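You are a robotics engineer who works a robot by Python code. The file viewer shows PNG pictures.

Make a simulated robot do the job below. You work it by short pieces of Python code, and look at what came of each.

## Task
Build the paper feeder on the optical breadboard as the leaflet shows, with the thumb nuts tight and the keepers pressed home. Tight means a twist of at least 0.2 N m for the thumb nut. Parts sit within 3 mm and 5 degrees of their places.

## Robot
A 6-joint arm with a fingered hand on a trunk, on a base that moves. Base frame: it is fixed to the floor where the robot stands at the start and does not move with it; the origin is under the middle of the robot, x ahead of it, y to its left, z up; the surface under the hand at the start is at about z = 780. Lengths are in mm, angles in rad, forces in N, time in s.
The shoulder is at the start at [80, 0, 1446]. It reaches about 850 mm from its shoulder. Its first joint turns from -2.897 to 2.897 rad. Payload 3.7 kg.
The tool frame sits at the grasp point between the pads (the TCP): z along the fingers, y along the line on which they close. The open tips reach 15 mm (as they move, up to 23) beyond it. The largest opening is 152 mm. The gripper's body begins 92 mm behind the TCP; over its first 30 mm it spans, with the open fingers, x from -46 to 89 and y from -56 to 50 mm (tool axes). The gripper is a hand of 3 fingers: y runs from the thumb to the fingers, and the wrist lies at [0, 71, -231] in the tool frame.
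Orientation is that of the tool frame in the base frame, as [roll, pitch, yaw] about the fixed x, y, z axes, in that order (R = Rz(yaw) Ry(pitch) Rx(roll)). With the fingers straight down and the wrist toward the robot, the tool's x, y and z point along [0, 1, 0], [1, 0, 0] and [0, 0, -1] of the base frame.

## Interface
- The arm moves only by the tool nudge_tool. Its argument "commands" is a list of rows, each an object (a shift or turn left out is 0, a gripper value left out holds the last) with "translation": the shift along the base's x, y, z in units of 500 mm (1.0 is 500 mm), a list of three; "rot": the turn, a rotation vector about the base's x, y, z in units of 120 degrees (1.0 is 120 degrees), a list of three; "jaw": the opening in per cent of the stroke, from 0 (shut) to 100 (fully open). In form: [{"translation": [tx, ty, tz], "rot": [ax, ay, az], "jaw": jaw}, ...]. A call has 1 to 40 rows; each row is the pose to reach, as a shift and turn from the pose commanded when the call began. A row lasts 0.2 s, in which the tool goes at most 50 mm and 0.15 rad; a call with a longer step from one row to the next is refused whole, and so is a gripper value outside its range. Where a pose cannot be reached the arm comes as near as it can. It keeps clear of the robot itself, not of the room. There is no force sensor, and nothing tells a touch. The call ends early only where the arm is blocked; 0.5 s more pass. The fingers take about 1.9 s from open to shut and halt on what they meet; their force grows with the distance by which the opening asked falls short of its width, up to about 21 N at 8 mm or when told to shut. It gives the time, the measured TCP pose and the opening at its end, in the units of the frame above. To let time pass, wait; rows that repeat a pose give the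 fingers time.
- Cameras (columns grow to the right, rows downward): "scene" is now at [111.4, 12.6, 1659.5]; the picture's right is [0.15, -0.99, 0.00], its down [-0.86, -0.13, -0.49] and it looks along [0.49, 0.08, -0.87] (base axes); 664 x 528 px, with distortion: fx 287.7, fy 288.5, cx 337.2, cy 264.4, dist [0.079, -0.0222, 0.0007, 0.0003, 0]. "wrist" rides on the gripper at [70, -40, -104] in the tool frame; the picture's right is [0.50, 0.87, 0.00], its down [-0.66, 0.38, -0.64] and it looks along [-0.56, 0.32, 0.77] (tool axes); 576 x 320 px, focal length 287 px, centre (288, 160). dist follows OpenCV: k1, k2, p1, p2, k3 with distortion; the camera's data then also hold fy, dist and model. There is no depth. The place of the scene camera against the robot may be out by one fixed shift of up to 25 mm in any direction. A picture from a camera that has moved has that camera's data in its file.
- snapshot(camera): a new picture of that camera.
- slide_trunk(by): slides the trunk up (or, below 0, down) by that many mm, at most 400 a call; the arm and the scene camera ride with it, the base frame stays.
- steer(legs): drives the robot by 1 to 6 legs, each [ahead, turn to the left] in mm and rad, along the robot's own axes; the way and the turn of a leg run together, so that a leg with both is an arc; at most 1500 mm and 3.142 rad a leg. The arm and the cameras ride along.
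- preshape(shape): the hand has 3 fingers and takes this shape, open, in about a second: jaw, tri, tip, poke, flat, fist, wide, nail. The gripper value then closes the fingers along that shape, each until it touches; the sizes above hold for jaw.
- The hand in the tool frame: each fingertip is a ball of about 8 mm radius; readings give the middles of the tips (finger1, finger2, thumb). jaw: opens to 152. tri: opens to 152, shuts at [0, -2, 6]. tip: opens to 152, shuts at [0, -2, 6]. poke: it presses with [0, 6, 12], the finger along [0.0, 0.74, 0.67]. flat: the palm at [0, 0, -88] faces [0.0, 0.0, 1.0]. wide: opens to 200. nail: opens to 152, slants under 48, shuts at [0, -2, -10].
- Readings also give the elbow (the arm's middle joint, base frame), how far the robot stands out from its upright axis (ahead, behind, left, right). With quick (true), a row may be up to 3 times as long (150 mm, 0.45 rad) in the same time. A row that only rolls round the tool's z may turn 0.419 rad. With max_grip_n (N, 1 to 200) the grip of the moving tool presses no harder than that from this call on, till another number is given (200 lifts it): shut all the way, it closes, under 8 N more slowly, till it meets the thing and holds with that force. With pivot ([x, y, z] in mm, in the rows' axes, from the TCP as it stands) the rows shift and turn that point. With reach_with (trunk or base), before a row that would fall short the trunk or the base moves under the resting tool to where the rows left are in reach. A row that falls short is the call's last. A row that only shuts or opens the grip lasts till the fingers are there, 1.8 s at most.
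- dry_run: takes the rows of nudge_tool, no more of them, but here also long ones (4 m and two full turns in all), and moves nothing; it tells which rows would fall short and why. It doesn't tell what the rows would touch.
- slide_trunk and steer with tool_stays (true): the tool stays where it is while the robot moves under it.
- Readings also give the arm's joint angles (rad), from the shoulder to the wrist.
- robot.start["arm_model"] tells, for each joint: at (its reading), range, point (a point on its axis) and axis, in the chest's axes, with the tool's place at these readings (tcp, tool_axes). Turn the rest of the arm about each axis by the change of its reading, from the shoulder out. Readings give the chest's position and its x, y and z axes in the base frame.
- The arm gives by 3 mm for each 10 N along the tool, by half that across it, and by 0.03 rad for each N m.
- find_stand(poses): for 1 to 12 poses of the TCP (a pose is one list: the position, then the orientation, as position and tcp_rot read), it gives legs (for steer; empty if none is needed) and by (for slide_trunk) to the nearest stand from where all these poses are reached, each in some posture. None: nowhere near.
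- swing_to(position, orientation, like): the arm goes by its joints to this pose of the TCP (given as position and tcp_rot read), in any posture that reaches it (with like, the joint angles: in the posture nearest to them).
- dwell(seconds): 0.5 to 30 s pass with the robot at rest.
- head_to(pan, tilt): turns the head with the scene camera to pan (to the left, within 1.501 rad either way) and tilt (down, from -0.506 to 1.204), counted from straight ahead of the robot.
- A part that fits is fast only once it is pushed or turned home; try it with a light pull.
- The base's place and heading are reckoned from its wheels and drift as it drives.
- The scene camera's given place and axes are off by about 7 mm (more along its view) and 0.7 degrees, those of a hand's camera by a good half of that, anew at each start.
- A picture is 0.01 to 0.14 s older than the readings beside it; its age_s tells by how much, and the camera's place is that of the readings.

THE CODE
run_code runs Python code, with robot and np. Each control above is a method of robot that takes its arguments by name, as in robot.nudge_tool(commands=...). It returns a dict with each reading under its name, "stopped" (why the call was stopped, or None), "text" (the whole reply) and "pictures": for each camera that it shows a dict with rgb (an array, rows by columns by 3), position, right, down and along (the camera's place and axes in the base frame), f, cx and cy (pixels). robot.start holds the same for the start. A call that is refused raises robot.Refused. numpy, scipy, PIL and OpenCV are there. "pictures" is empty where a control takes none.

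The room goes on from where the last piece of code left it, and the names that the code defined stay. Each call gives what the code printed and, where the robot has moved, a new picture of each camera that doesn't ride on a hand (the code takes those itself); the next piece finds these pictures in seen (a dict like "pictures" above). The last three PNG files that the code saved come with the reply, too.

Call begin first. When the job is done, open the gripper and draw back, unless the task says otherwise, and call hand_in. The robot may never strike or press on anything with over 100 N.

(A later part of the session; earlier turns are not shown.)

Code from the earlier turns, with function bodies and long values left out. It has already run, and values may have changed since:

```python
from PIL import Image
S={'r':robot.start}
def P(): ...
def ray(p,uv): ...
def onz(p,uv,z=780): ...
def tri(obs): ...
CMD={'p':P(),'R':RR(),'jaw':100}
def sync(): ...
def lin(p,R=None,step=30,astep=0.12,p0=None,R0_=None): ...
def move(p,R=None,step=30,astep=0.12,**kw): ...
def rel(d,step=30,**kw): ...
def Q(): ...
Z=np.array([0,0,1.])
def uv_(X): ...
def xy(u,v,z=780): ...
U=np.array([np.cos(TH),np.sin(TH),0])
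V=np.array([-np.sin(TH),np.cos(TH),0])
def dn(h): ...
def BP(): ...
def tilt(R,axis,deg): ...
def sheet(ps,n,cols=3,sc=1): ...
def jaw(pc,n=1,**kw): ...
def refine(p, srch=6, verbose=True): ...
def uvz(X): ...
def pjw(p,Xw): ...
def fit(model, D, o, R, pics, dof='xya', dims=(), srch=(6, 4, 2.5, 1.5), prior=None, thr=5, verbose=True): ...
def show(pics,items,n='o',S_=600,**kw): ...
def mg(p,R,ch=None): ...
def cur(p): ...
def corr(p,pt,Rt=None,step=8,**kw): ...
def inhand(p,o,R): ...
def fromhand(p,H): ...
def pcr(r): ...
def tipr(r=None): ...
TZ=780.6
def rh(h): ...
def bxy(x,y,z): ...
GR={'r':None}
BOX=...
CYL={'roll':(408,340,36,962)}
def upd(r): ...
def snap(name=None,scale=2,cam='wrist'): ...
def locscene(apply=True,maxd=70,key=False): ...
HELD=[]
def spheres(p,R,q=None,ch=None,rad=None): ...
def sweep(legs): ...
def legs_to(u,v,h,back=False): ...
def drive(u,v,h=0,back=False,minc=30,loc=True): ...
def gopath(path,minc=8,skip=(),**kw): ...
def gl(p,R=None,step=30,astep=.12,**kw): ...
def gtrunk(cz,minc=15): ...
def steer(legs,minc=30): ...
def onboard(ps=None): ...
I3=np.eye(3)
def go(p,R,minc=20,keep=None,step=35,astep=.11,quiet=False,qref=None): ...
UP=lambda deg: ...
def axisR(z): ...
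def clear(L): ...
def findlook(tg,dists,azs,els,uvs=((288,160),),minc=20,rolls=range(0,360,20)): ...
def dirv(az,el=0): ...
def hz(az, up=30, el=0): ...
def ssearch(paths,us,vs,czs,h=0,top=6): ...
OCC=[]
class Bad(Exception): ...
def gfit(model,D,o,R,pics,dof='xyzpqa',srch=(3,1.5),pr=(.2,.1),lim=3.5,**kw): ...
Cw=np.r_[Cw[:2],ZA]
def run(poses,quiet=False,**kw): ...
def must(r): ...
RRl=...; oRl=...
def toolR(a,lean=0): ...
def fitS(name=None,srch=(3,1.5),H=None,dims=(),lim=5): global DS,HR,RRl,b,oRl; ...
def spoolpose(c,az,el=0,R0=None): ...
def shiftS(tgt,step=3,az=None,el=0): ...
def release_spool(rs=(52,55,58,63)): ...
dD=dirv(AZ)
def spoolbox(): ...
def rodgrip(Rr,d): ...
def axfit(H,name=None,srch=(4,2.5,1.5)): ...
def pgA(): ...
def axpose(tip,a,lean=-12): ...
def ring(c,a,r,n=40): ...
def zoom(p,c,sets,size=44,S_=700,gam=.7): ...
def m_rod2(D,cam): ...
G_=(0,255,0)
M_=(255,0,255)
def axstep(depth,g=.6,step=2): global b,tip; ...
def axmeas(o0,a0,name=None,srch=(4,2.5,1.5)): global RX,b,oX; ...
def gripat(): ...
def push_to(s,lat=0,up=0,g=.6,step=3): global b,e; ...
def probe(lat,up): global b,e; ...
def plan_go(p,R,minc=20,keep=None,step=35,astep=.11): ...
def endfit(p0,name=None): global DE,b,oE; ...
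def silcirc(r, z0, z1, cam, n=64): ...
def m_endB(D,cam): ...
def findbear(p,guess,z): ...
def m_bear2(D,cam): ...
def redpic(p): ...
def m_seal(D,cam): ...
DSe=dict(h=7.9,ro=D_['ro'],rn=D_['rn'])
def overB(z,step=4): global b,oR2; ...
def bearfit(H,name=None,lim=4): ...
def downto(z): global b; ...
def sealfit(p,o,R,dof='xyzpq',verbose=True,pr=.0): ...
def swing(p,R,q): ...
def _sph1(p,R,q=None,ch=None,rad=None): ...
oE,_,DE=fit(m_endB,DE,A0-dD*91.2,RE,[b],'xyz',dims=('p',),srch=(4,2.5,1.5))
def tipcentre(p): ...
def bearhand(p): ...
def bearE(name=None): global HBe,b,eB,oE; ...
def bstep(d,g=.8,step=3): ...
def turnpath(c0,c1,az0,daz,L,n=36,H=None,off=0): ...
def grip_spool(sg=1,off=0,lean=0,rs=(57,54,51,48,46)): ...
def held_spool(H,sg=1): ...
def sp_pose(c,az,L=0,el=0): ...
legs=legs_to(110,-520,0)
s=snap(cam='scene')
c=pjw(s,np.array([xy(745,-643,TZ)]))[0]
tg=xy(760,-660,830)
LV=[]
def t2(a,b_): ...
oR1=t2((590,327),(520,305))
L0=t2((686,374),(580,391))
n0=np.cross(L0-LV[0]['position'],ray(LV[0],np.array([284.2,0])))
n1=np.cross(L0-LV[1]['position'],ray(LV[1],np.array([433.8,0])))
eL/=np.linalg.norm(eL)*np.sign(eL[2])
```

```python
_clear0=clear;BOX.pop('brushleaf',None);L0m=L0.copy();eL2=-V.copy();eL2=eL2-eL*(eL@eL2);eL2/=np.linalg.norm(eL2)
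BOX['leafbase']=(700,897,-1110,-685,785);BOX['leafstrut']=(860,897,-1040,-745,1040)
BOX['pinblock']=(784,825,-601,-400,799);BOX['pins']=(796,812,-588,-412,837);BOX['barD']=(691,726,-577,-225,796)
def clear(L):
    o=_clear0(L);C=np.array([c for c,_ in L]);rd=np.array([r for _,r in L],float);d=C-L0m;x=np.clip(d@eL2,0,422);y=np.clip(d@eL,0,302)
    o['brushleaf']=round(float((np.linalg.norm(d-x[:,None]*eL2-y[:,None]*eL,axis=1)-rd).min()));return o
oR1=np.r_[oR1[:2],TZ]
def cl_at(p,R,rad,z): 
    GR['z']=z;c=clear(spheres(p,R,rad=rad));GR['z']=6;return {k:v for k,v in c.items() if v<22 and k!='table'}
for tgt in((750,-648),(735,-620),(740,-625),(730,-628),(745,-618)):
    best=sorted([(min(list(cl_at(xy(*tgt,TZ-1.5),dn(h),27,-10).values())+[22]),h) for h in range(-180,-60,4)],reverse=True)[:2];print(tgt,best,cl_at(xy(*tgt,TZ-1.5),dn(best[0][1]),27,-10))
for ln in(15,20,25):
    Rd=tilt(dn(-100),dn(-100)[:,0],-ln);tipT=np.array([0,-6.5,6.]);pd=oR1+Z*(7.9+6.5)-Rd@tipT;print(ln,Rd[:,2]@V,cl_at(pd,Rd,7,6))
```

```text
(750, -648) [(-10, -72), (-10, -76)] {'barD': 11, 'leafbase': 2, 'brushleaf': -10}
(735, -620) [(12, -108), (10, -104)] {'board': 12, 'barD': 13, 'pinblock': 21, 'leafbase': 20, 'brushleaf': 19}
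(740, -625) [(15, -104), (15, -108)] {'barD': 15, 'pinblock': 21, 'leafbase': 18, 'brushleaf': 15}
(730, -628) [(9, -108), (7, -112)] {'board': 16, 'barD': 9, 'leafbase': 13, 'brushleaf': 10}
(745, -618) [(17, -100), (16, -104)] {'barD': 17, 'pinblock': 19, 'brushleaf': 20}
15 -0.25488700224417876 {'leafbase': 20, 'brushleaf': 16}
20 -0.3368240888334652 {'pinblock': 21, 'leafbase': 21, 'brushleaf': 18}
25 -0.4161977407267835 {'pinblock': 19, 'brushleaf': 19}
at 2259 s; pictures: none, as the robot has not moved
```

```python
Rd=tilt(dn(-100),dn(-100)[:,0],-18);pd=oR1+Z*14.4-Rd@tipT;tB=xy(744,-619,TZ)
bu,bv=uv_(BP())
res=ssearch([[(pd+Z*70+V*25,Rd),(pd,Rd),(pd+V*30,Rd)],[(tB+Z*70,dn(-102)),(tB-Z*3,dn(-102))]],range(160,301,20),[bv],range(1340,1461,20),h=-1.6);print(res)
_,su,_,scz,_=res[0]
jaw(0,8)
must(go(xy(560,-520,1040),tilt(dn(-115),dn(-115)[:,0],-10),25))
print(sweep([[su-bu,0]]));must(steer([[su-bu,0]]));locscene();must(gtrunk(scz))
must(go(xy(690,-560,930),Rd,20));b=onboard([snap('w')])
```

```text
[(0.31, 280, np.float64(-510.4308072590964), 1440, [0.32, 0.31]), (0.29, 260, np.float64(-510.4308072590964), 1420, [0.29, 0.31]), (0.29, 300, np.float64(-510.4308072590964), 1440, [0.29, 0.29]), (0.26, 240, np.float64(-510.4308072590964), 1400, [0.26, 0.29]), (0.26, 300, np.float64(-510.4308072590964), 1460, [0.36, 0.26]), (0.25, 280, np.float64(-510.4308072590964), 1420, [0.25, 0.27])]
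no ik -0.05
Traceback (most recent call last):
  File "code227", line 6, in <module>
    must(go(xy(560,-520,1040),tilt(dn(-115),dn(-115)[:,0],-10),25))
    ~~~~^^^^^^^^^^^^^^^^^^^^^^^^^^^^^^^^^^^^^^^^^^^^^^^^^^^^^^^^^^^
  File "code155", line 17, in must
    if not r: raise Bad('not run')
              ^^^^^^^^^^^^^^^^^^^^
Bad: not run
at 2265 s; pictures: scene
```

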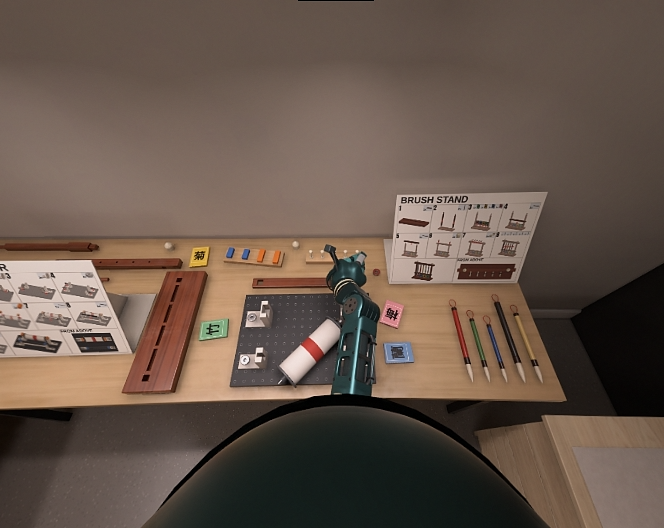

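```python
su,scz=270,1432
must(go(xy(540,-480,985),dn(-130),25))
print(sweep([[su-bu,0]]));must(steer([[su-bu,0]]));locscene();print(uv_(BP()))
must(go(xy(680,-520,940),dn(-128),20));b=onboard([snap('w')]);print(uv_(BP()))
print(mg(pd+Z*60+V*20,Rd),mg(pd,Rd))
```

```text
t2268 uvz [ 540.6 -477.9  984.1] h -129.9 w 0.2 m 0.34 cz 1437  
{}
loc: inl 90 / 173 vspan -971.0 0.0 shift [-6.2 -4.2] turn -0.18
[ 261.455 -518.657]
t2270 uvz [ 684.8 -522.9  938.3] h -128.0 w 0.2 m 0.4 cz 1435  
board shift [-3.  -4.3 -0. ] 0.07 rings [47] med 0.04
[ 264.349 -514.075]
0.37 0.53
at 2270 s; pictures: scene, w.png
```

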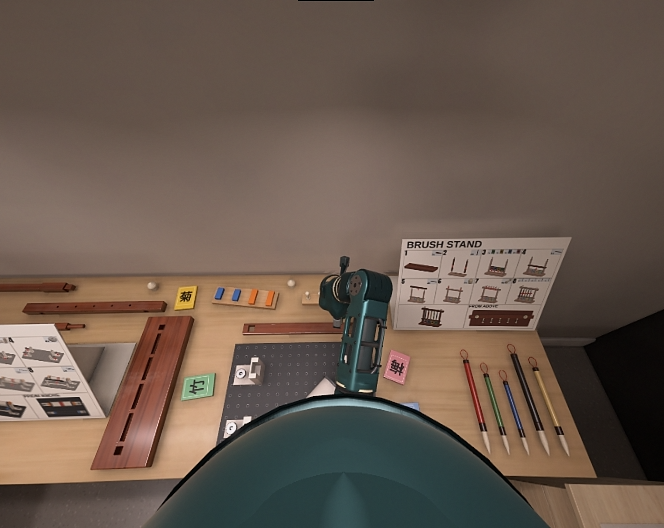

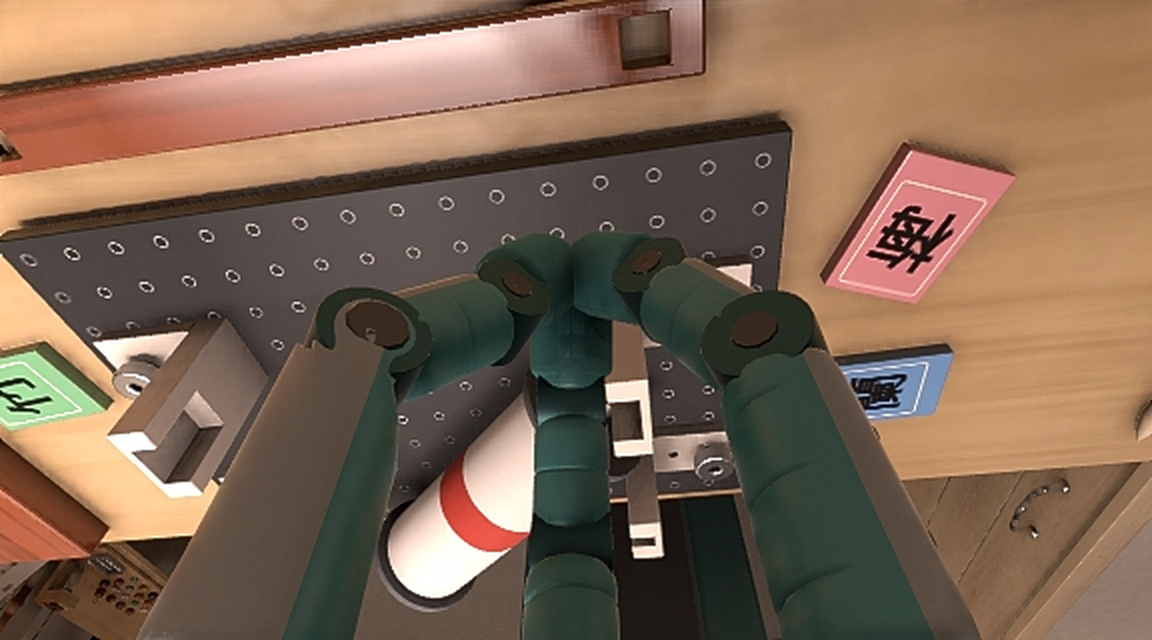

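```python
must(go(pd+Z*50+V*15,Rd,14,step=20));b=refine(snap('w'))
o_,_=sealfit(b,oR1,I3,'xy');print(uvz(o_),b['tips']);oR1=o_
show([b],[(m_seal,DSe,oR1,I3)],S_=600)
```

```text
t2272 uvz [ 753.2 -638.5  850.4] h -100.0 w 0.2 m 0.42 cz 1435  
rings 7 corr [ 0.63 -0.32  0.26] [ 0.6  1.2 -1. ]
seal rms 0.038 in hand [ -3.41 -13.08  69.46] axis [-0.004  0.312 -0.95 ] z 0.0
[ 748.474 -647.323  780.6  ] [[ 5.2  3.   7.4]
 [-5.9  2.2  6.3]
 [ 0.7 -6.9  6.6]]
at 2272 s; pictures: scene, w.png, o.png
```

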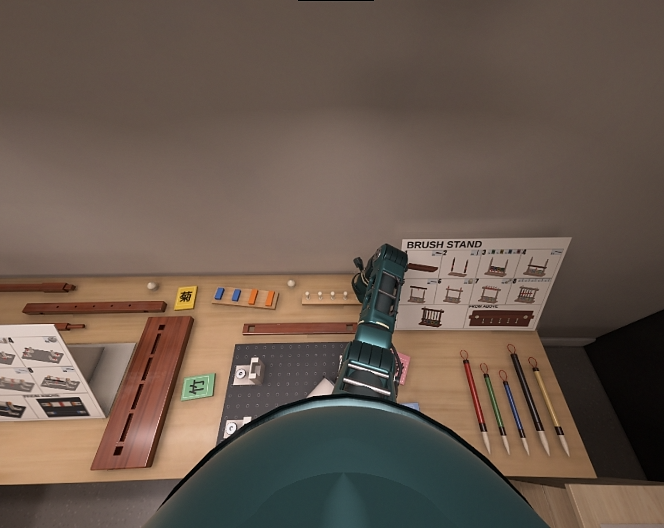

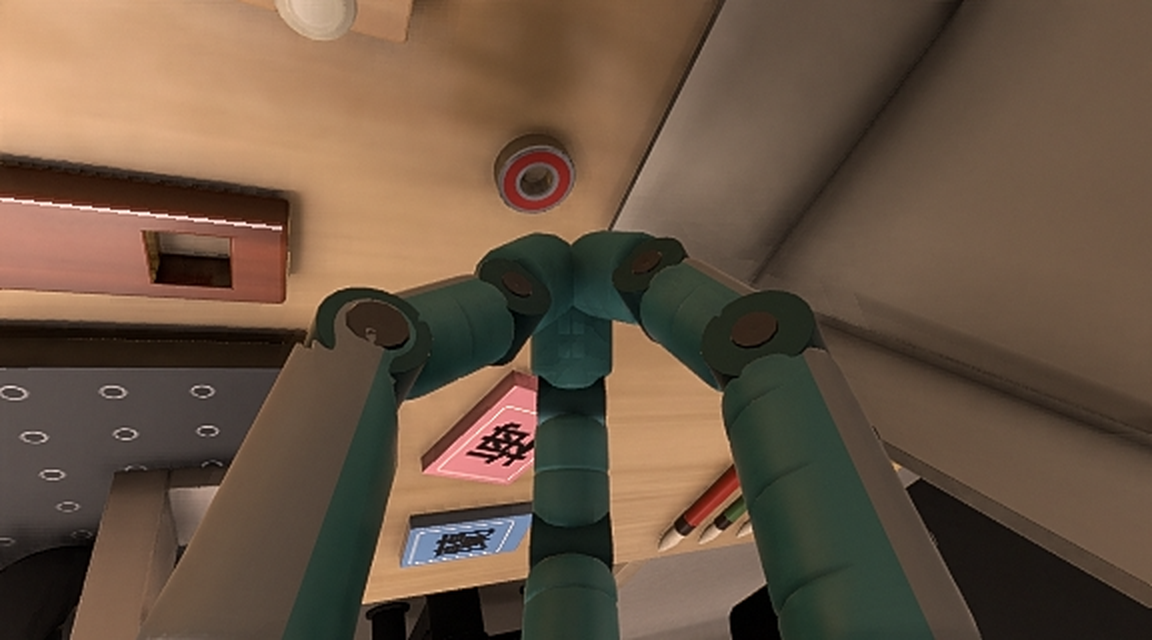

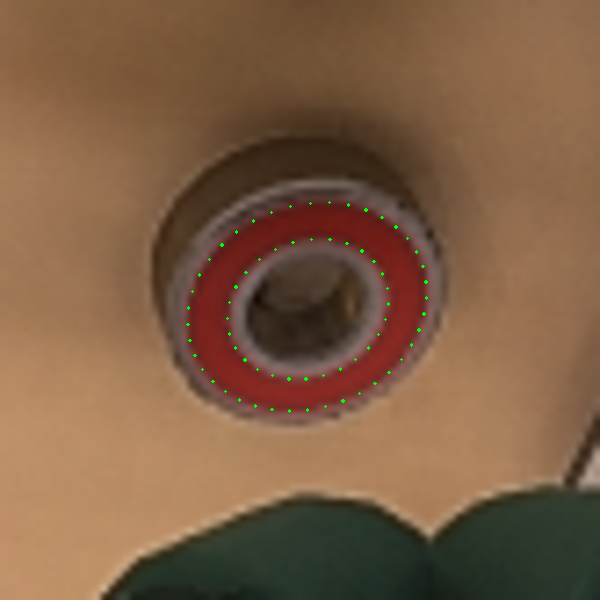

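```python
tipT=np.array([.5,-6.9,6.5]);pd=oR1+Z*(7.9+6.1)-Rd@tipT
must(gl(pd+Z*15,Rd,8,minc=10,skip=('table',),quiet=True));b=refine(snap(),verbose=False);corr(b,pd+Z*4,Rd,3,quiet=True)
b=refine(snap(),verbose=False);corr(b,pd+Z*1.5,None,1.5,quiet=True)
for k in range(3):
    b=refine(snap(),verbose=False);e=cur(b)[0]-pd;print((uvz(cur(b)[0])-uvz(pd)).round(1),'lag',(cur(b)[0]-CMD['p']).round(1),b['tips'][2])
    rel([0,0,-1.1],1,quiet=True)
b=refine(snap('w'),verbose=False);print((uvz(cur(b)[0])-uvz(pd)).round(1),'lag',(cur(b)[0]-CMD['p']).round(1),b['tips'][2])
```

```text
[-1.7 -1.5  1.5] lag [ 3.  -0.5 -0.8] [ 0.7 -6.9  6.6]
[-1.9 -1.5  1.3] lag [ 2.8 -0.5  0.1] [ 0.7 -6.9  6.6]
[-1.7 -1.5  1.2] lag [ 3.  -0.5  1.1] [ 0.7 -6.9  6.6]
[-1.6 -1.5  1.1] lag [ 3.1 -0.5  2.1] [ 0.7 -6.9  6.6]
at 2278 s; pictures: scene, w.png
```

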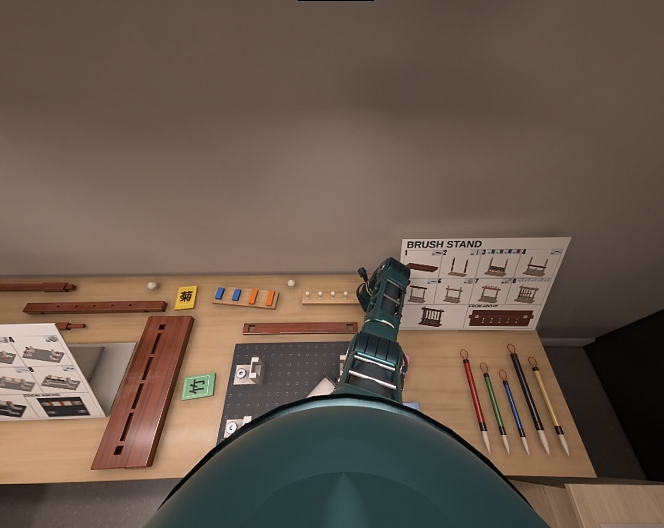

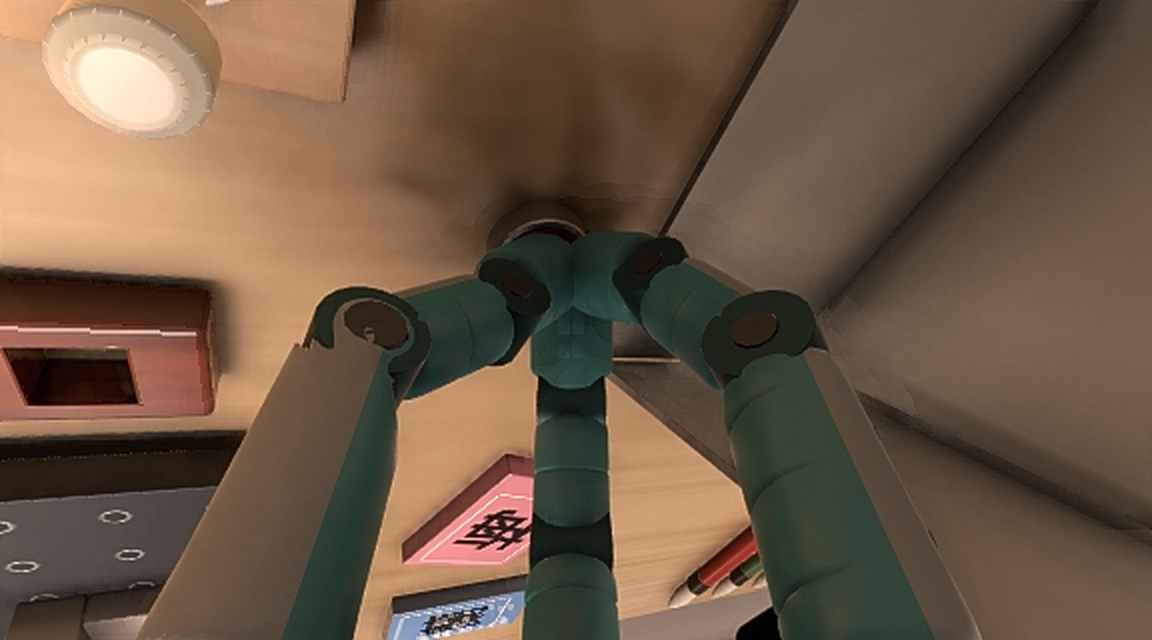

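```python
rel([0,0,1.2],1,quiet=True)
rel(-U*4+V*29,2,quiet=True)
rel([0,0,12],3,quiet=True);rel(Z*35+V*5,10,quiet=True)
b=refine(snap('w'));o0=findbear(b,xy(744,-619,TZ),TZ+7.8);o_,_=sealfit(b,o0,I3,'xy');print(uvz(o_));oR1=o_
best=sorted([(min(list(cl_at(oR1-Z*1.5,dn(h),27,-10).values())+[22]),h) for h in range(-130,-80,2)],reverse=True)[:3];print(best,cl_at(oR1-Z*1.5,dn(best[0][1]),27,-10),mg(oR1-Z*4,dn(best[0][1])))
```

```text
rings 10 corr [ 1.27 -0.23  0.52] [ 0.2 -0.1 -0.2]
red px 3494
seal rms 0.064 in hand [  1.5  -18.54  65.39] axis [ 0.002  0.303 -0.953] z 0.0
[ 744.309 -621.953  780.6  ]
[(17, -102), (17, -104), (16, -100)] {'barD': 18, 'pinblock': 19, 'brushleaf': 17} 0.15
at 2284 s; pictures: scene, w.png
```

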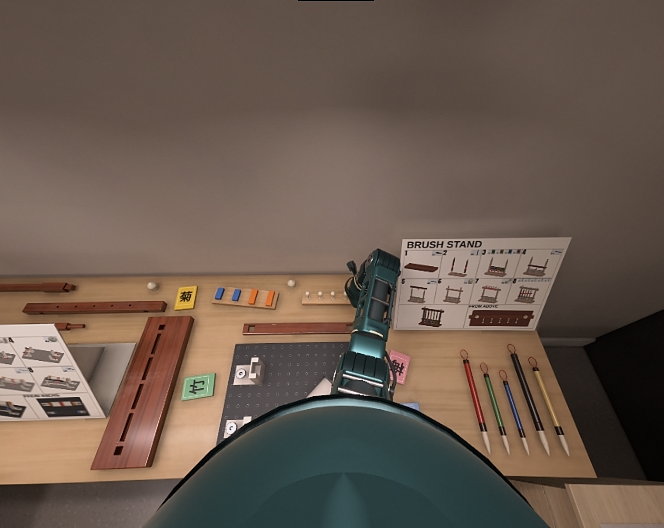

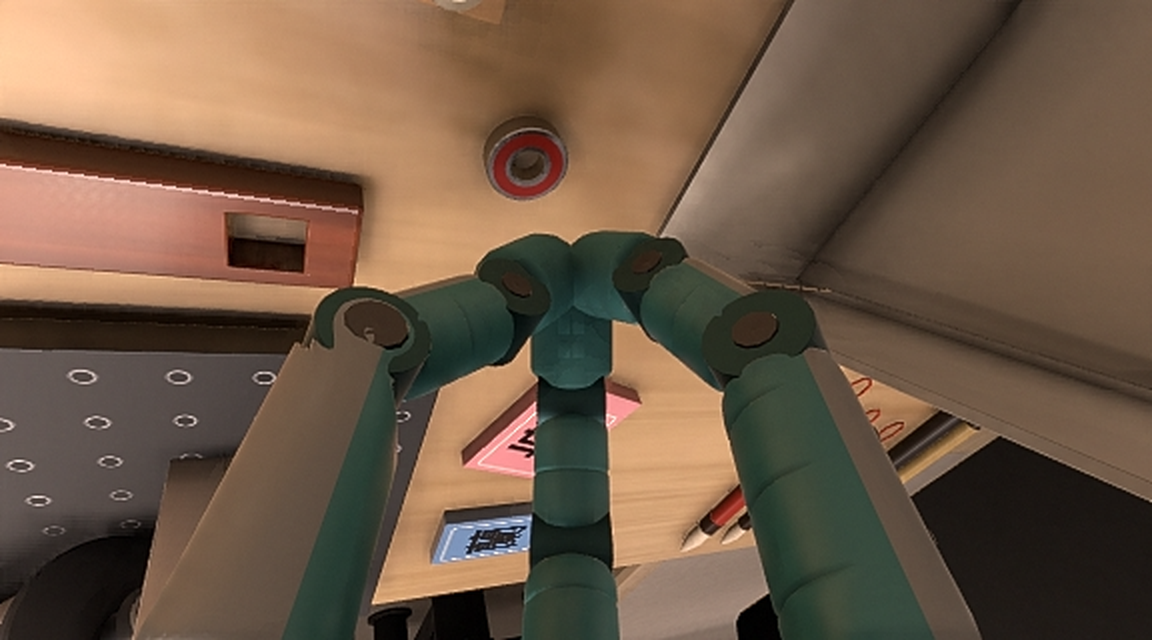

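```python
must(go(xy(660,-510,965),dn(-125),18))
must(gtrunk(1418))
r=upd(robot.preshape(shape='nail'));CMD['jaw']=100;sync()
jaw(26,5);GR['z']=-10;GR['r']=27.5;print(tipr())
Rg=dn(-103);oR2=oR1.copy()
must(go(oR2+Z*70+V*18-U*8,Rg,14,step=20))
b=refine(snap(),verbose=False);oR2,_=sealfit(b,oR2,I3,'xy')
def overB(z,step=4):
    global b,oR2
    a,_=cur(b);path=lin(CMD['p']+np.r_[oR2[:2],TZ+z]-a,Rg@cur(b)[1].T@CMD['R'],step);must(gopath(path,6,skip=('table',),quiet=True))
    b=snap();oR2,_=sealfit(b,oR2,I3,'xy',verbose=False);print(z,'bearing in hand',inhand(b,oR2,I3)[0].round(2),'lag',(b['tp']-CMD['p']).round(1))
overB(25,8);overB(10);overB(4,2);snap('w');
```

```text
t2286 uvz [ 664.3 -511.6  962.7] h -125.3 w 0.2 m 0.29 cz 1437  
t2287 uvz [ 663.3 -510.2  945. ] h -125.1 w 0.2 m 0.3 cz 1420  
[[27.6, -10.3], [28.7, -10.3], [28.4, -9.8]]
t2293 uvz [ 735.2 -604.6  850.9] h -102.7 w 39.2 m 0.3 cz 1420  
seal rms 0.05 in hand [10.1  14.76 70.08] axis [ 0.007 -0.002 -1.   ] z 0.0
25 bearing in hand [-0.81 -0.36 24.5 ] lag [-0.  -2.4 -0.5]
10 bearing in hand [-0.39  1.52 10.3 ] lag [ 0.2 -1.  -0.2]
4 bearing in hand [ 2.2  -0.73  2.19] lag [-0.8 -0.  -2. ]
at 2298 s; pictures: scene, w.png
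```

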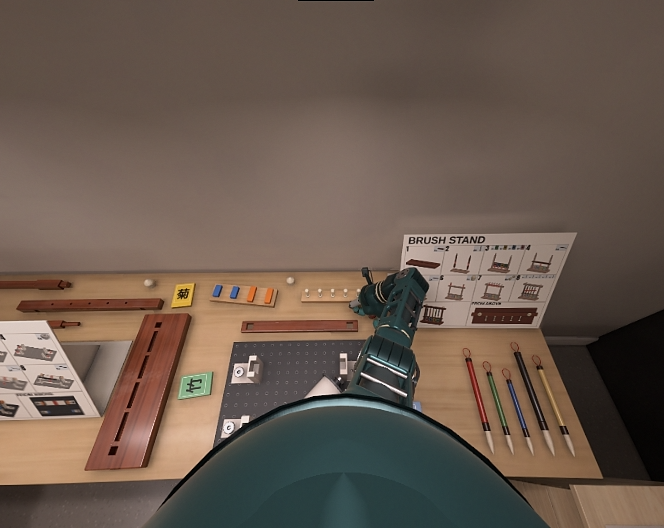

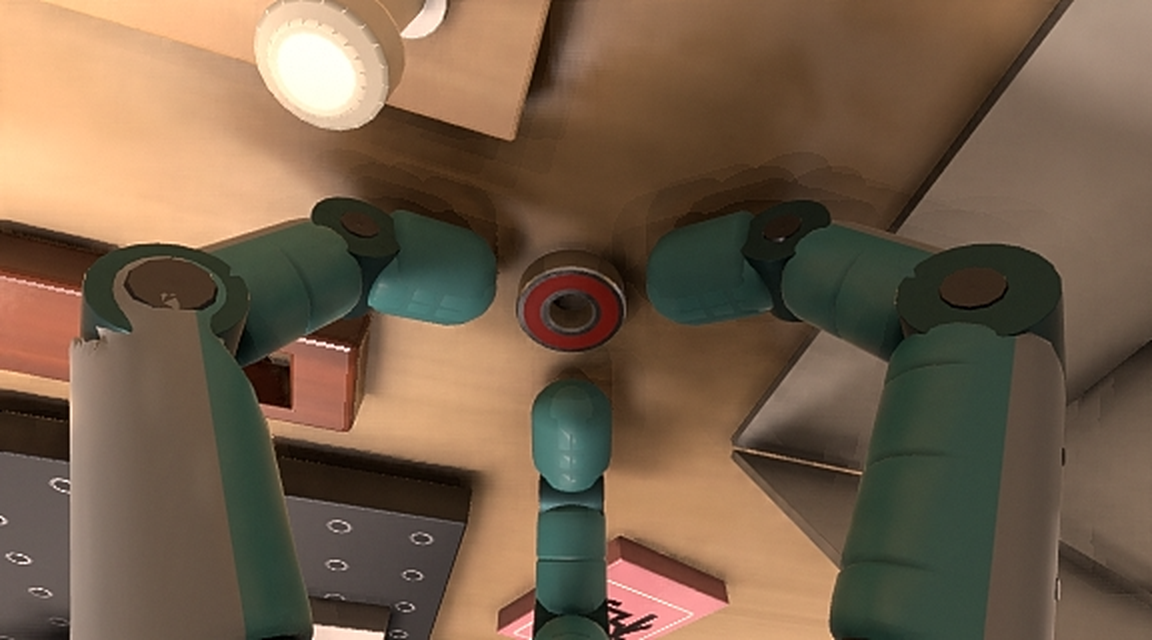

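```python
def seat(z,g=.8):
    global b,oR2
    b=snap();o_,_=sealfit(b,oR2,I3,'xyz',verbose=False);h=inhand(b,o_,I3)[0];tp=b['tp'];hz_=.5*h[2]+.5*(tp[2]-TZ)
    d=o_+ (b['position']-o_)*((h[2]-hz_)/(b['position'][2]-o_[2]))-tp;print('in hand',h.round(2),'tpz',round(tp[2]-TZ,1),'d',d.round(1),'lag',(tp-CMD['p']).round(1))
    move(CMD['p']+np.r_[d[:2]*g,z],None,1.2,quiet=True)
seat(-1.5);seat(-1.5,.6);seat(-1.5,.3);seat(-1.2,0);b=snap();print(inhand(b,sealfit(b,oR2,I3,'xyz')[0],I3)[0],(b['tp']-CMD['p']).round(1),tipr(),Q()[3])
```

```text
in hand [ 3.72 -1.42  0.02] tpz 2.2 d [ 3.1  0.8 -1.1] lag [-0.8 -0.  -2. ]
in hand [ 1.04 -1.05 -0.05] tpz 1.9 d [ 0.4  0.7 -0.9] lag [-0.7 -1.3 -0.8]
in hand [ 0.44  0.17 -1.84] tpz 0.4 d [-0.4 -0.6  0.7] lag [-0.3  0.1 -0.8]
in hand [-0.01 -0.29 -3.13] tpz -1.2 d [-0.7 -0.   2.2] lag [ 0.  -1.1 -0.9]
seal rms 0.125 in hand [ 0.18 -1.04 -4.7 ] axis [-0.002 -0.001 -1.   ] z 3.5
[ 0.177 -1.036 -4.705] [ 1.2 -0.7  0.3] [[27.6, -10.3], [28.7, -10.3], [28.4, -9.8]] 0.752
at 2300 s; pictures: scene
```

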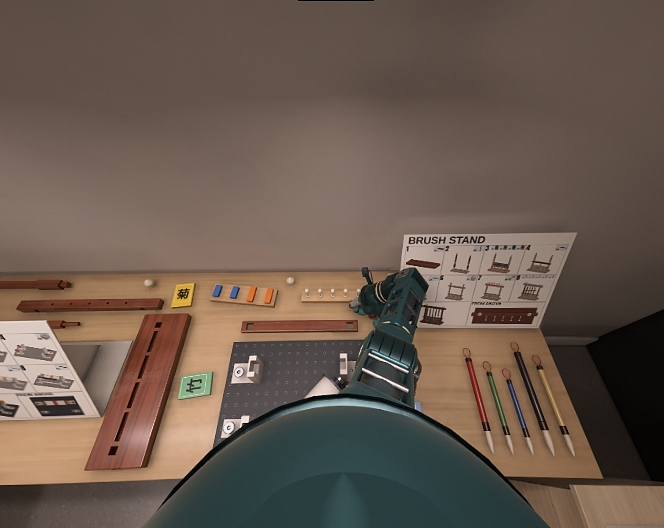

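```python
rel([0,0,-1.2],1,quiet=True);b=snap();print((b['tp']-CMD['p']).round(1),round(b['tp'][2]-TZ,1),tipr())
r=jaw(0,8,max_grip_n=5);print(r['width'],tipr())
HBe=(np.array([0,0,0.]),np.diag([1.,-1,-1]))
b=snap();print(bearhand(b))
rel([0,0,16],8,quiet=True);print(tipr(),S['r']['width']);HBe=(np.array([0,0,2.]),HBe[1])
b=snap('w');print(bearhand(b))
```

```text
[ 1.2 -0.4  1.4] -1.3 [[27.6, -10.3], [27.7, -9.9], [28.4, -9.8]]
23.2 [[18.5, -11.3], [18.1, -10.6], [19.8, -10.4]]
(array([ 0.951, -0.548, -4.394]), array([ 1.94 , -0.951, -5.568]), array([ 0.194, -1.   ]), np.float64(18.80129162348368))
[[18.5, -11.3], [18.1, -10.6], [19.8, -10.4]] 22.9
(array([ 0.866, -0.641, -4.122]), array([ 1.92 , -0.687, -5.234]), array([ 0.194, -1.   ]), np.float64(18.80129162348368))
at 2304 s; pictures: scene, w.png
```

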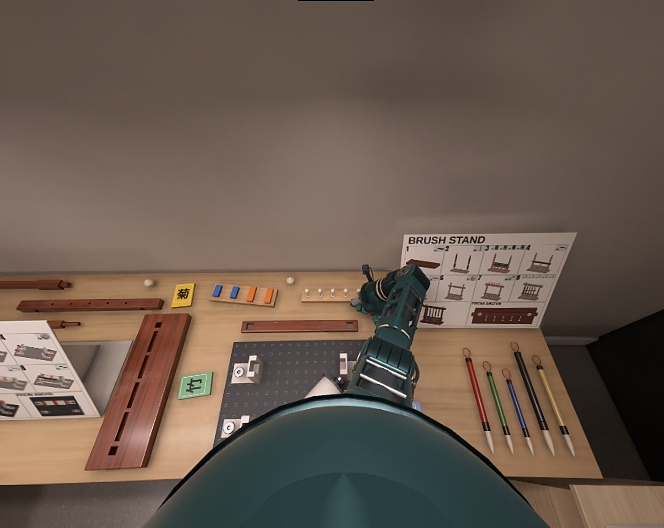

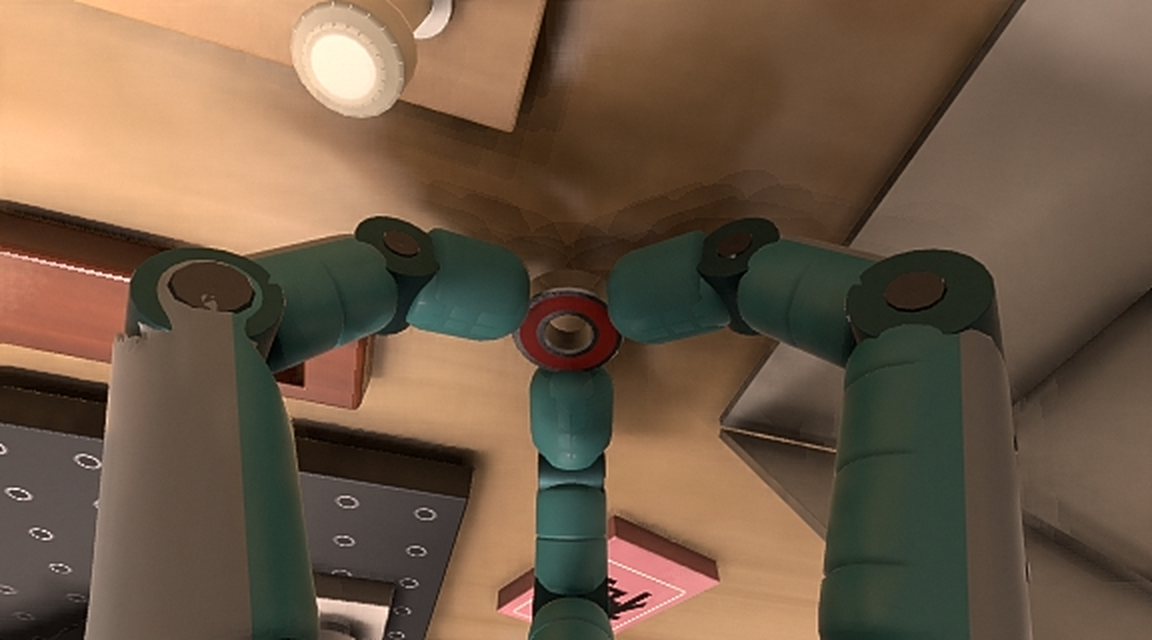

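```python
HBe=(np.array([.3,-.7,-3.3]),HBe[1]);GR['r']=19;HELD[:]=[(np.array([0,0,-7.]),13)]
must(gl(CMD['p']+Z*55+V*20-U*8,None,10,minc=8,skip=('table',)))
must(go(xy(660,-480,985),dn(-130),18,keep=UP(25),step=20,astep=.07))
b=snap();print(bearhand(b)[0],S['r']['width'])
must(steer([[-170,0]]))
legs=legs_to(66,8,-44,True);print(legs,sweep(legs))
must(drive(66,8,-44,back=True))
b=snap('w');print(bearhand(b)[0],S['r']['width'],uvz(P()))
```

```text
t2305 uvz [ 735.9 -601.8  848.2] h -102.8 w 22.7 m 0.31 cz 1416  
t2308 uvz [ 658.5 -480.3  983.2] h -129.9 w 23.6 m 0.24 cz 1416  
[ 0.293 -0.404 -3.308] 23.6
[[0, -1.5007952859065439], [-519.9984065100522, 0], [0, 0.751135142046687]] {}
{}  loc: inl 319 / 824 vspan -1056.0 379.0 shift [  4.9 -10.2] turn -0.43
base [71. 12.] -44.8
[ 0.099 -0.498 -2.375] 22.3 [ 381.139 -233.4    983.8  ]
at 2319 s; pictures: scene, w.png
```

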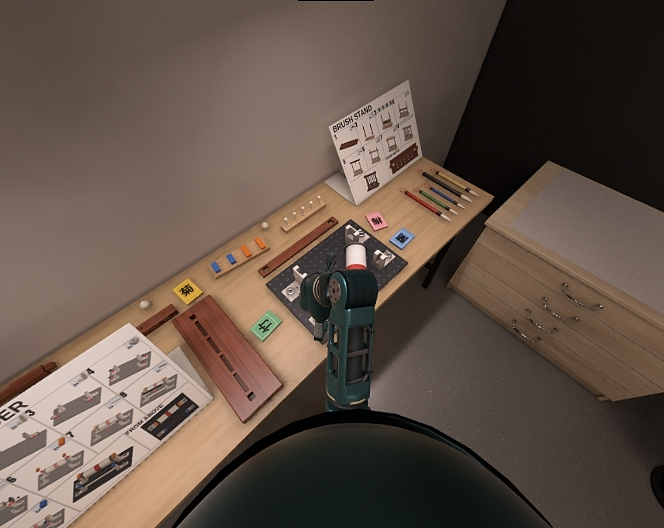

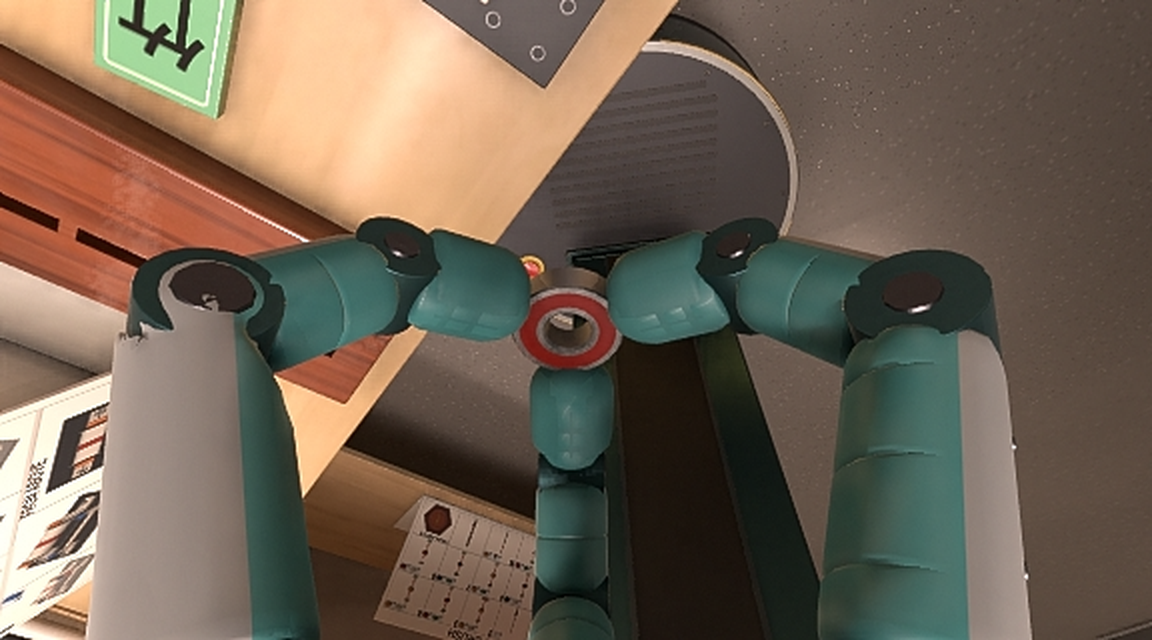

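```python
must(go(xy(490,-390,1005),dn(-165),20,keep=UP(25),step=20,astep=.07))
b=onboard([snap()]);fitS(dims=('ga',))
a=RRl[:,2];AZ=np.degrees(np.arctan2(-a@V,-a@U));dD=dirv(AZ);F=np.c_[dD,np.cross(Z,dD),Z];RE=axisR(-dD);A0=np.r_[oRl[:2],837.9];print(AZ,F.T@(A0-Cw))
must(gtrunk(1392))
HBe=(bearhand(snap())[0],HBe[1]);print(HBe[0])
RH=hz(AZ,15);endP=A0-dD*(91.2+16.8+11.5)-Z*.6
pH=endP-dD*38-RH@HBe[0]
print({k:v for k,v in clear(spheres(endP+dD*12-RH@HBe[0],RH,rad=24)).items() if v<25})
pa=plan_go(pH,RH,15,step=20,astep=.07);run(pa)
b=snap('w');DE['p']=11.5
oE,_,DE=fit(m_endB,DE,A0-dD*91.5,RE,[b],'xyz',dims=('p',),srch=(4,2.5,1.5));print(F.T@(oE-A0));show([b],[(m_endB,DE,oE,RE),(m_seal,DSe,*fromhand(b,HBe))],S_=800)
```

```text
t2322 uvz [ 490.9 -391.1 1006.8] h -165.0 w 22.2 m 0.33 cz 1417  
board shift [ 4.6 -1.9  0. ] 0.17 rings [35] med 0.04
spool [ 466.55 -438.98  836.21] az 135.47 el 0.54 inhand [ 42.8  32.  169.6] lag [ 0.9 -1.1  0.8] {'ga': 0.8}
-44.5335605290546 [-116.255   -1.103   -0.5  ]
t2323 uvz [ 486.  -388.1  980.7] h -165.2 w 22.2 m 0.34 cz 1395  
[ 0.094 -0.518 -2.179]
{'table': 8, 'board': 8, 'nL': 10, 'sp5': 6, 'sp6': -13, 'axle': -13}
[[ 0.11  0.58  0.    1.44  0.63 -1.67  2.17]
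 [ 0.11  0.58  0.    1.44  0.63 -1.67  2.17]
 [ 0.17  0.55  0.    1.43  0.65 -1.65  2.09]
 [ 0.24  0.51  0.    1.42  0.68 -1.62  1.99]
 [ 0.56  0.34  0.    1.32  0.85 -1.51  1.38]
 [ 0.63  0.29  0.    1.28  0.92 -1.48  1.17]
 [ 0.87  0.1   0.    1.05  1.31 -1.4   0.01]
 [ 0.87  0.07  0.    1.04  1.35 -1.41 -0.1 ]
 [ 0.85 -0.04  0.    0.99  1.46 -1.43 -0.44]
 [ 0.85 -0.04  0.    0.99  1.46 -1.43 -0.44]
 [ 0.85 -0.04  0.    0.99  1.46 -1.43 -0.45]
 [ 0.69 -0.1   0.    0.97  1.57 -1.31 -0.89]]
t2329 uvz [ 355.  -330.6  838.1] h -134.4 w 22.2 m 0.67 cz 1392  
fit n [120] med 0.17 uvz [ 400.26 -374.84  838.48] yaw 45.47 zax [-0.816  0.578  0.   ] {'p': 11.81}
[-92.24   -0.771   0.579]
at 2329 s; pictures: scene, w.png, o.png
```

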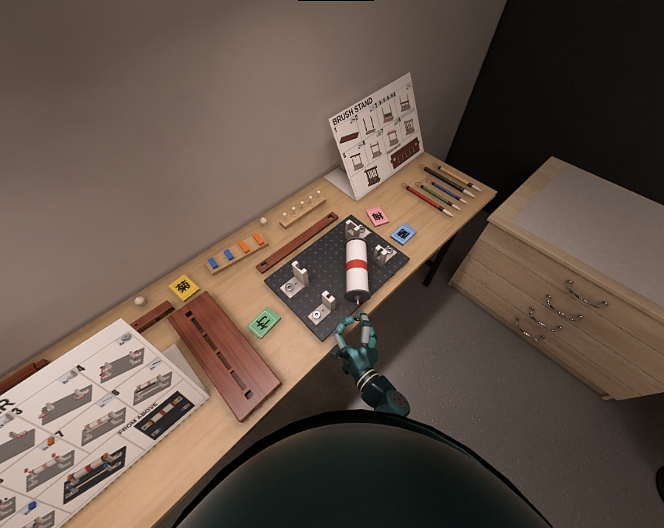

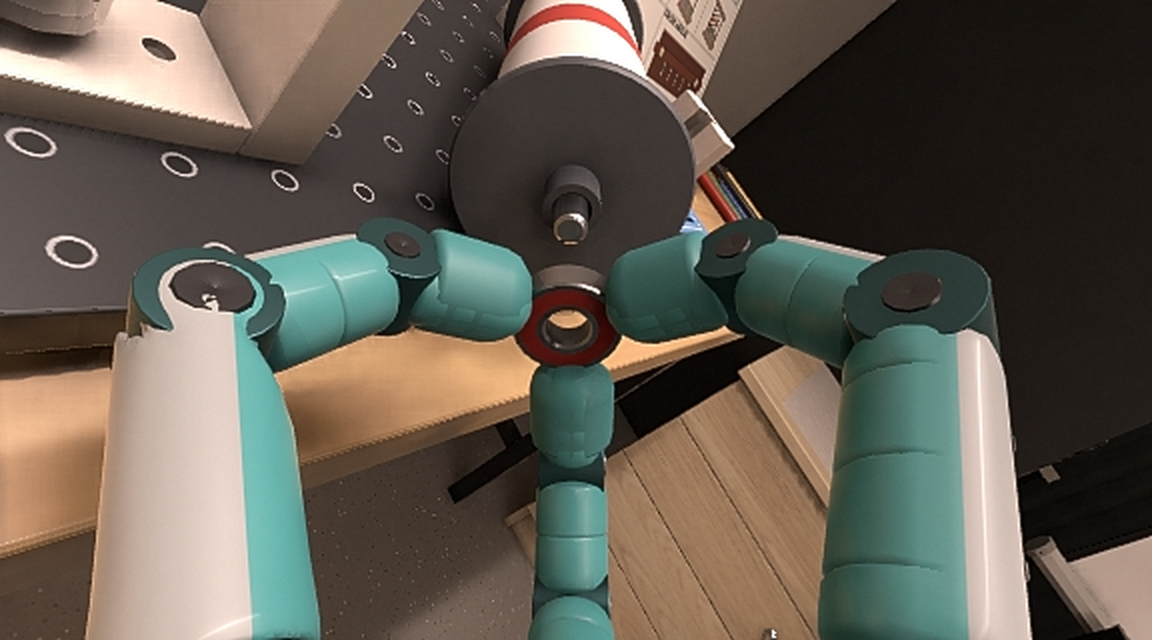

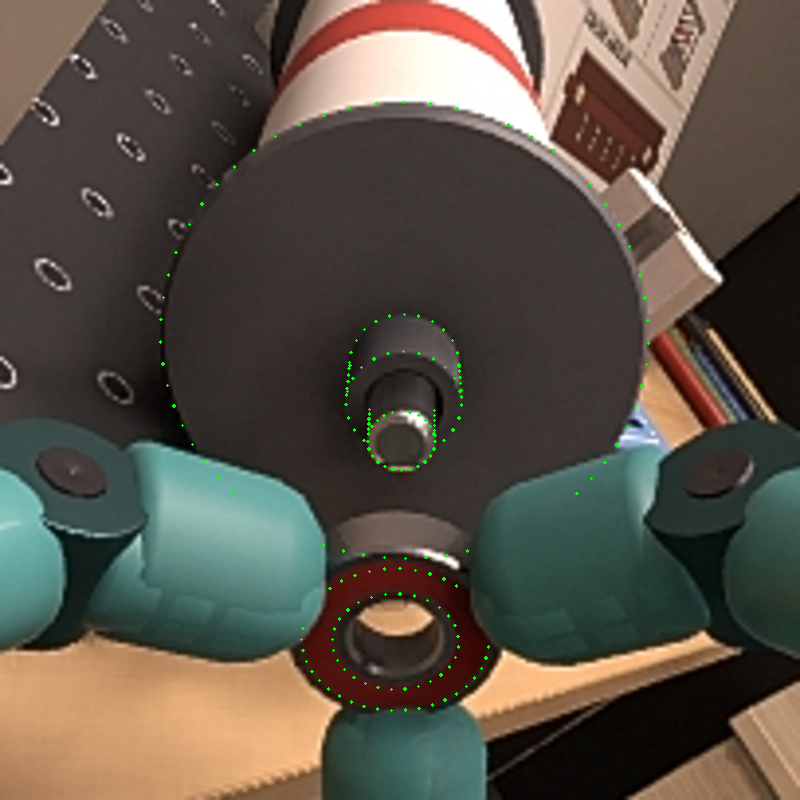

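```python
def bearE(name=None):
    global b,oE,HBe,eB
    b=snap(name);h,hraw,c,r=bearhand(b)
    if np.linalg.norm(h-HBe[0])>3.5 or r<16.5: raise Bad('bearing moved in hand %s %s'%(h,r))
    HBe=(h,HBe[1]);OCC[:]=[(*fromhand(b,HBe),[('cyl',(0,0,0),14,-.5,8.5,2)])]
    try: oE,_=gfit(m_endB,DE,oE,RE,[b],'xyz',srch=(3,1.5),pr=(.05,.05),lim=5)
    finally: OCC.clear()
    endP=oE-dD*(16.8+DE['p'])-Z*DE['dz'];eB=F.T@(fromhand(b,HBe)[0]-endP)
    print('bearing front vs axle end',eB.round(2),'in hand',h.round(1),hraw.round(1),'tips',c.round(1),round(r,1),'lag',(F.T@(b['tp']-CMD['p'])).round(1));return eB
bearE();bstep(-18,1,5);bstep(-9);bstep(-4,.7,2)
ims=[]
for d_ in(-1.5,1.5,4.5,8,11):
    e=bstep(d_,.7 if d_<2 else .3,1.5);ims.append(zoom(b,fromhand(b,HBe)[0],[],size=90,S_=450))
    if e[0]<d_-3: print('blocked?');break
sheet(ims,'z',cols=3)
```

```text
bearing front vs axle end [-36.53   0.45   0.06] in hand [ 0.2 -0.6 -1.8] [ 0.5 -1.  -2.6] tips [-0.1 -0.6] 18.4 lag [-0.3 -0.4  0.8]
bearing front vs axle end [-17.35  -0.74  -0.26] in hand [ 0.3 -0.6 -1.8] [ 0.6 -1.  -2.6] tips [-0.1 -0.6] 18.4 lag [-1.2 -1.4 -0.1]
bearing front vs axle end [-6.89 -0.21 -1.61] in hand [ 0.7 -0.9 -2.1] [ 1.8 -1.5 -3.6] tips [-0.1 -1.1] 18.6 lag [-0.7 -1.5 -2.8]
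bearing front vs axle end [-1.67 -0.79 -0.42] in hand [-0.5 -0.9  1. ] [-1.9  0.9  1.8] tips [-0.1 -0.9] 18.5 lag [ 0.  -0.4 -1.8]
bearing front vs axle end [-2.11 -0.9  -0.24] in hand [-0.4 -0.8  0.9] [-2.9  1.4  2.5] tips [ 0.4 -0.6] 18.8 lag [-0.2 -1.  -2. ]
bearing front vs axle end [-1.41  1.82  1.33] in hand [-0.4 -0.8  0.8] [-2.8  1.4  2.5] tips [ 0.4 -0.6] 18.8 lag [-0.6  0.3 -0.1]
bearing front vs axle end [3.53 1.37 1.64] in hand [ 1.1 -1.2 -1.2] [ 3.1 -2.4 -4.1] tips [ 0.2 -0.7] 18.7 lag [-1.1  0.2 -0.7]
bearing front vs axle end [4.32 1.33 1.18] in hand [ 0.9 -1.3 -2.5] [ 3.2 -2.6 -5.6] tips [ 0.1 -0.4] 18.8 lag [-3.4  1.2 -0.8]
blocked?
at 2337 s; pictures: scene, z.png
```

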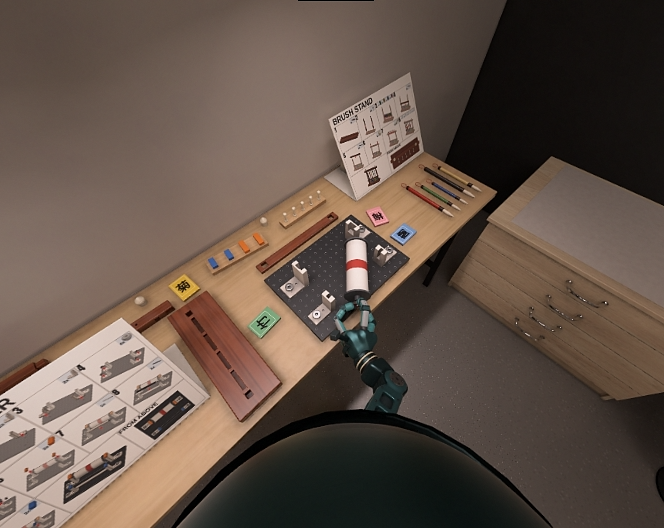

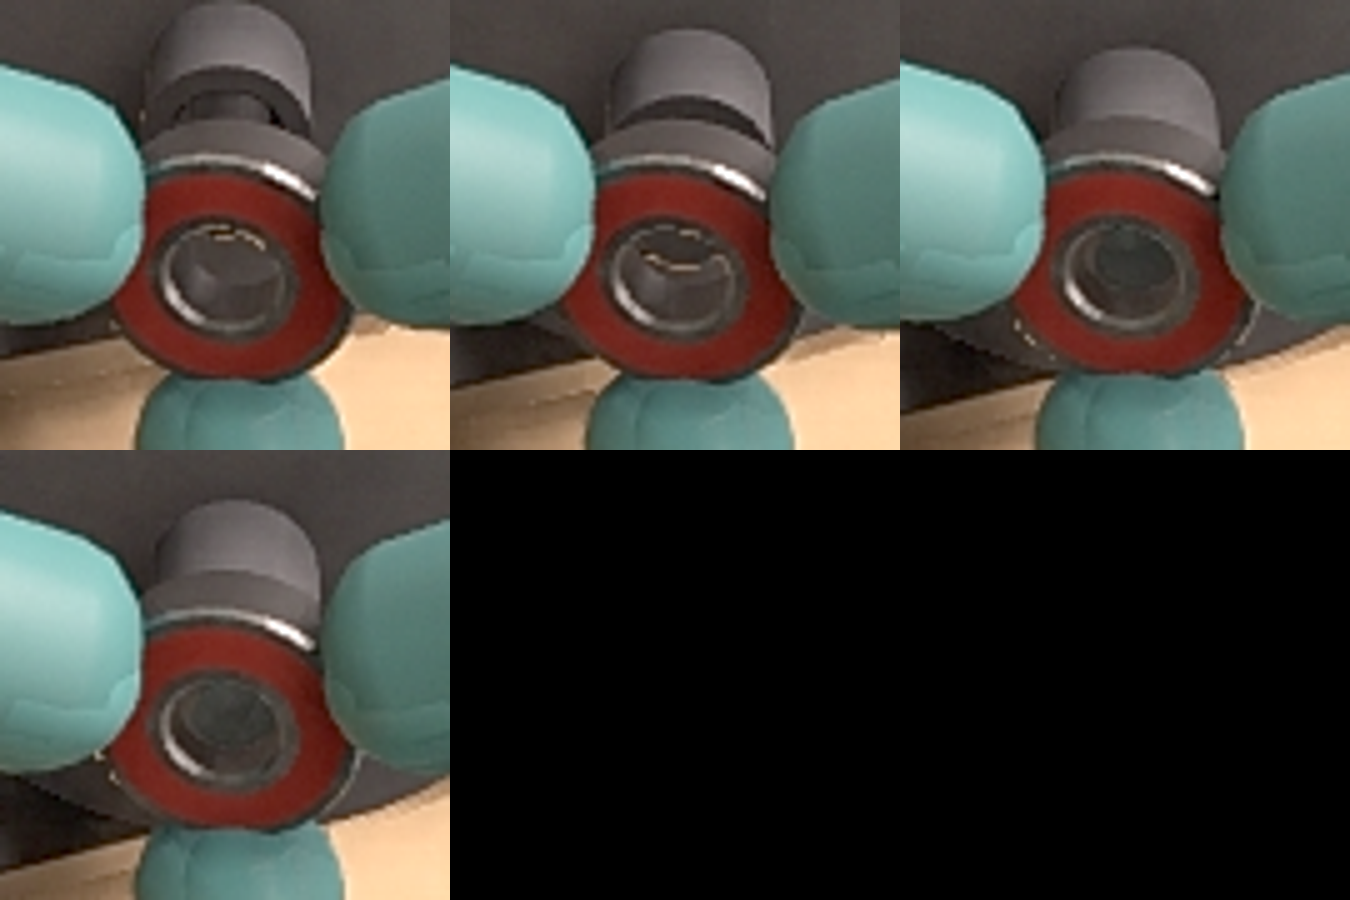

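```python
b=snap('w');print(tipr(),(F.T@(b['tp']-CMD['p'])).round(1))
o0,R0=fromhand(b,HBe)
for t in range(3): o0,R0=sealfit(b,o0,R0)
o1,R1_,_=fit(m_seal,DSe,o0,R0,[redpic(b)],'xyzpq',srch=(2,1.5,1.2));print(np.degrees(F.T@R1_[:,2]),inhand(b,o1,R1_)[0],inhand(b,o1,R1_)[1][:,2])
endP=oE-dD*(16.8+DE['p'])-Z*DE['dz']
sheet([zoom(b,o1,[(ring(o1+R1_[:,2]*7.9,R1_[:,2],10.95),G_),(ring(o1+R1_[:,2]*.4,R1_[:,2],12.8),G_),(ring(endP,dD,3.8),M_),(ring(oE-dD*16.8,dD,9),M_)],size=80,S_=800),zoom(b,o1,[],size=80,S_=800)],'z',cols=2)
```

```text
[[18.7, -10.7], [18.5, -10.8], [19.2, -10.9]] [-3.4  1.2 -0.8]
seal rms 0.179 in hand [ 3.38 -2.65 -5.83] axis [-0.001 -0.    -1.   ] z 59.4
seal rms 0.179 in hand [ 3.39 -2.65 -5.83] axis [-0.002 -0.001 -1.   ] z 59.4
seal rms 0.179 in hand [ 3.39 -2.66 -5.84] axis [-0.002 -0.001 -1.   ] z 59.4
fit n [0] med 0.0 uvz [ 357.56 -252.95  895.1 ] yaw 45.68 zax [-0.819  0.573 -0.006] {}
[-57.294  -0.292  -0.369] [ 69.381 -38.853 -93.514] [-0.012  0.    -1.   ]
at 2337 s; pictures: w.png, z.png
```

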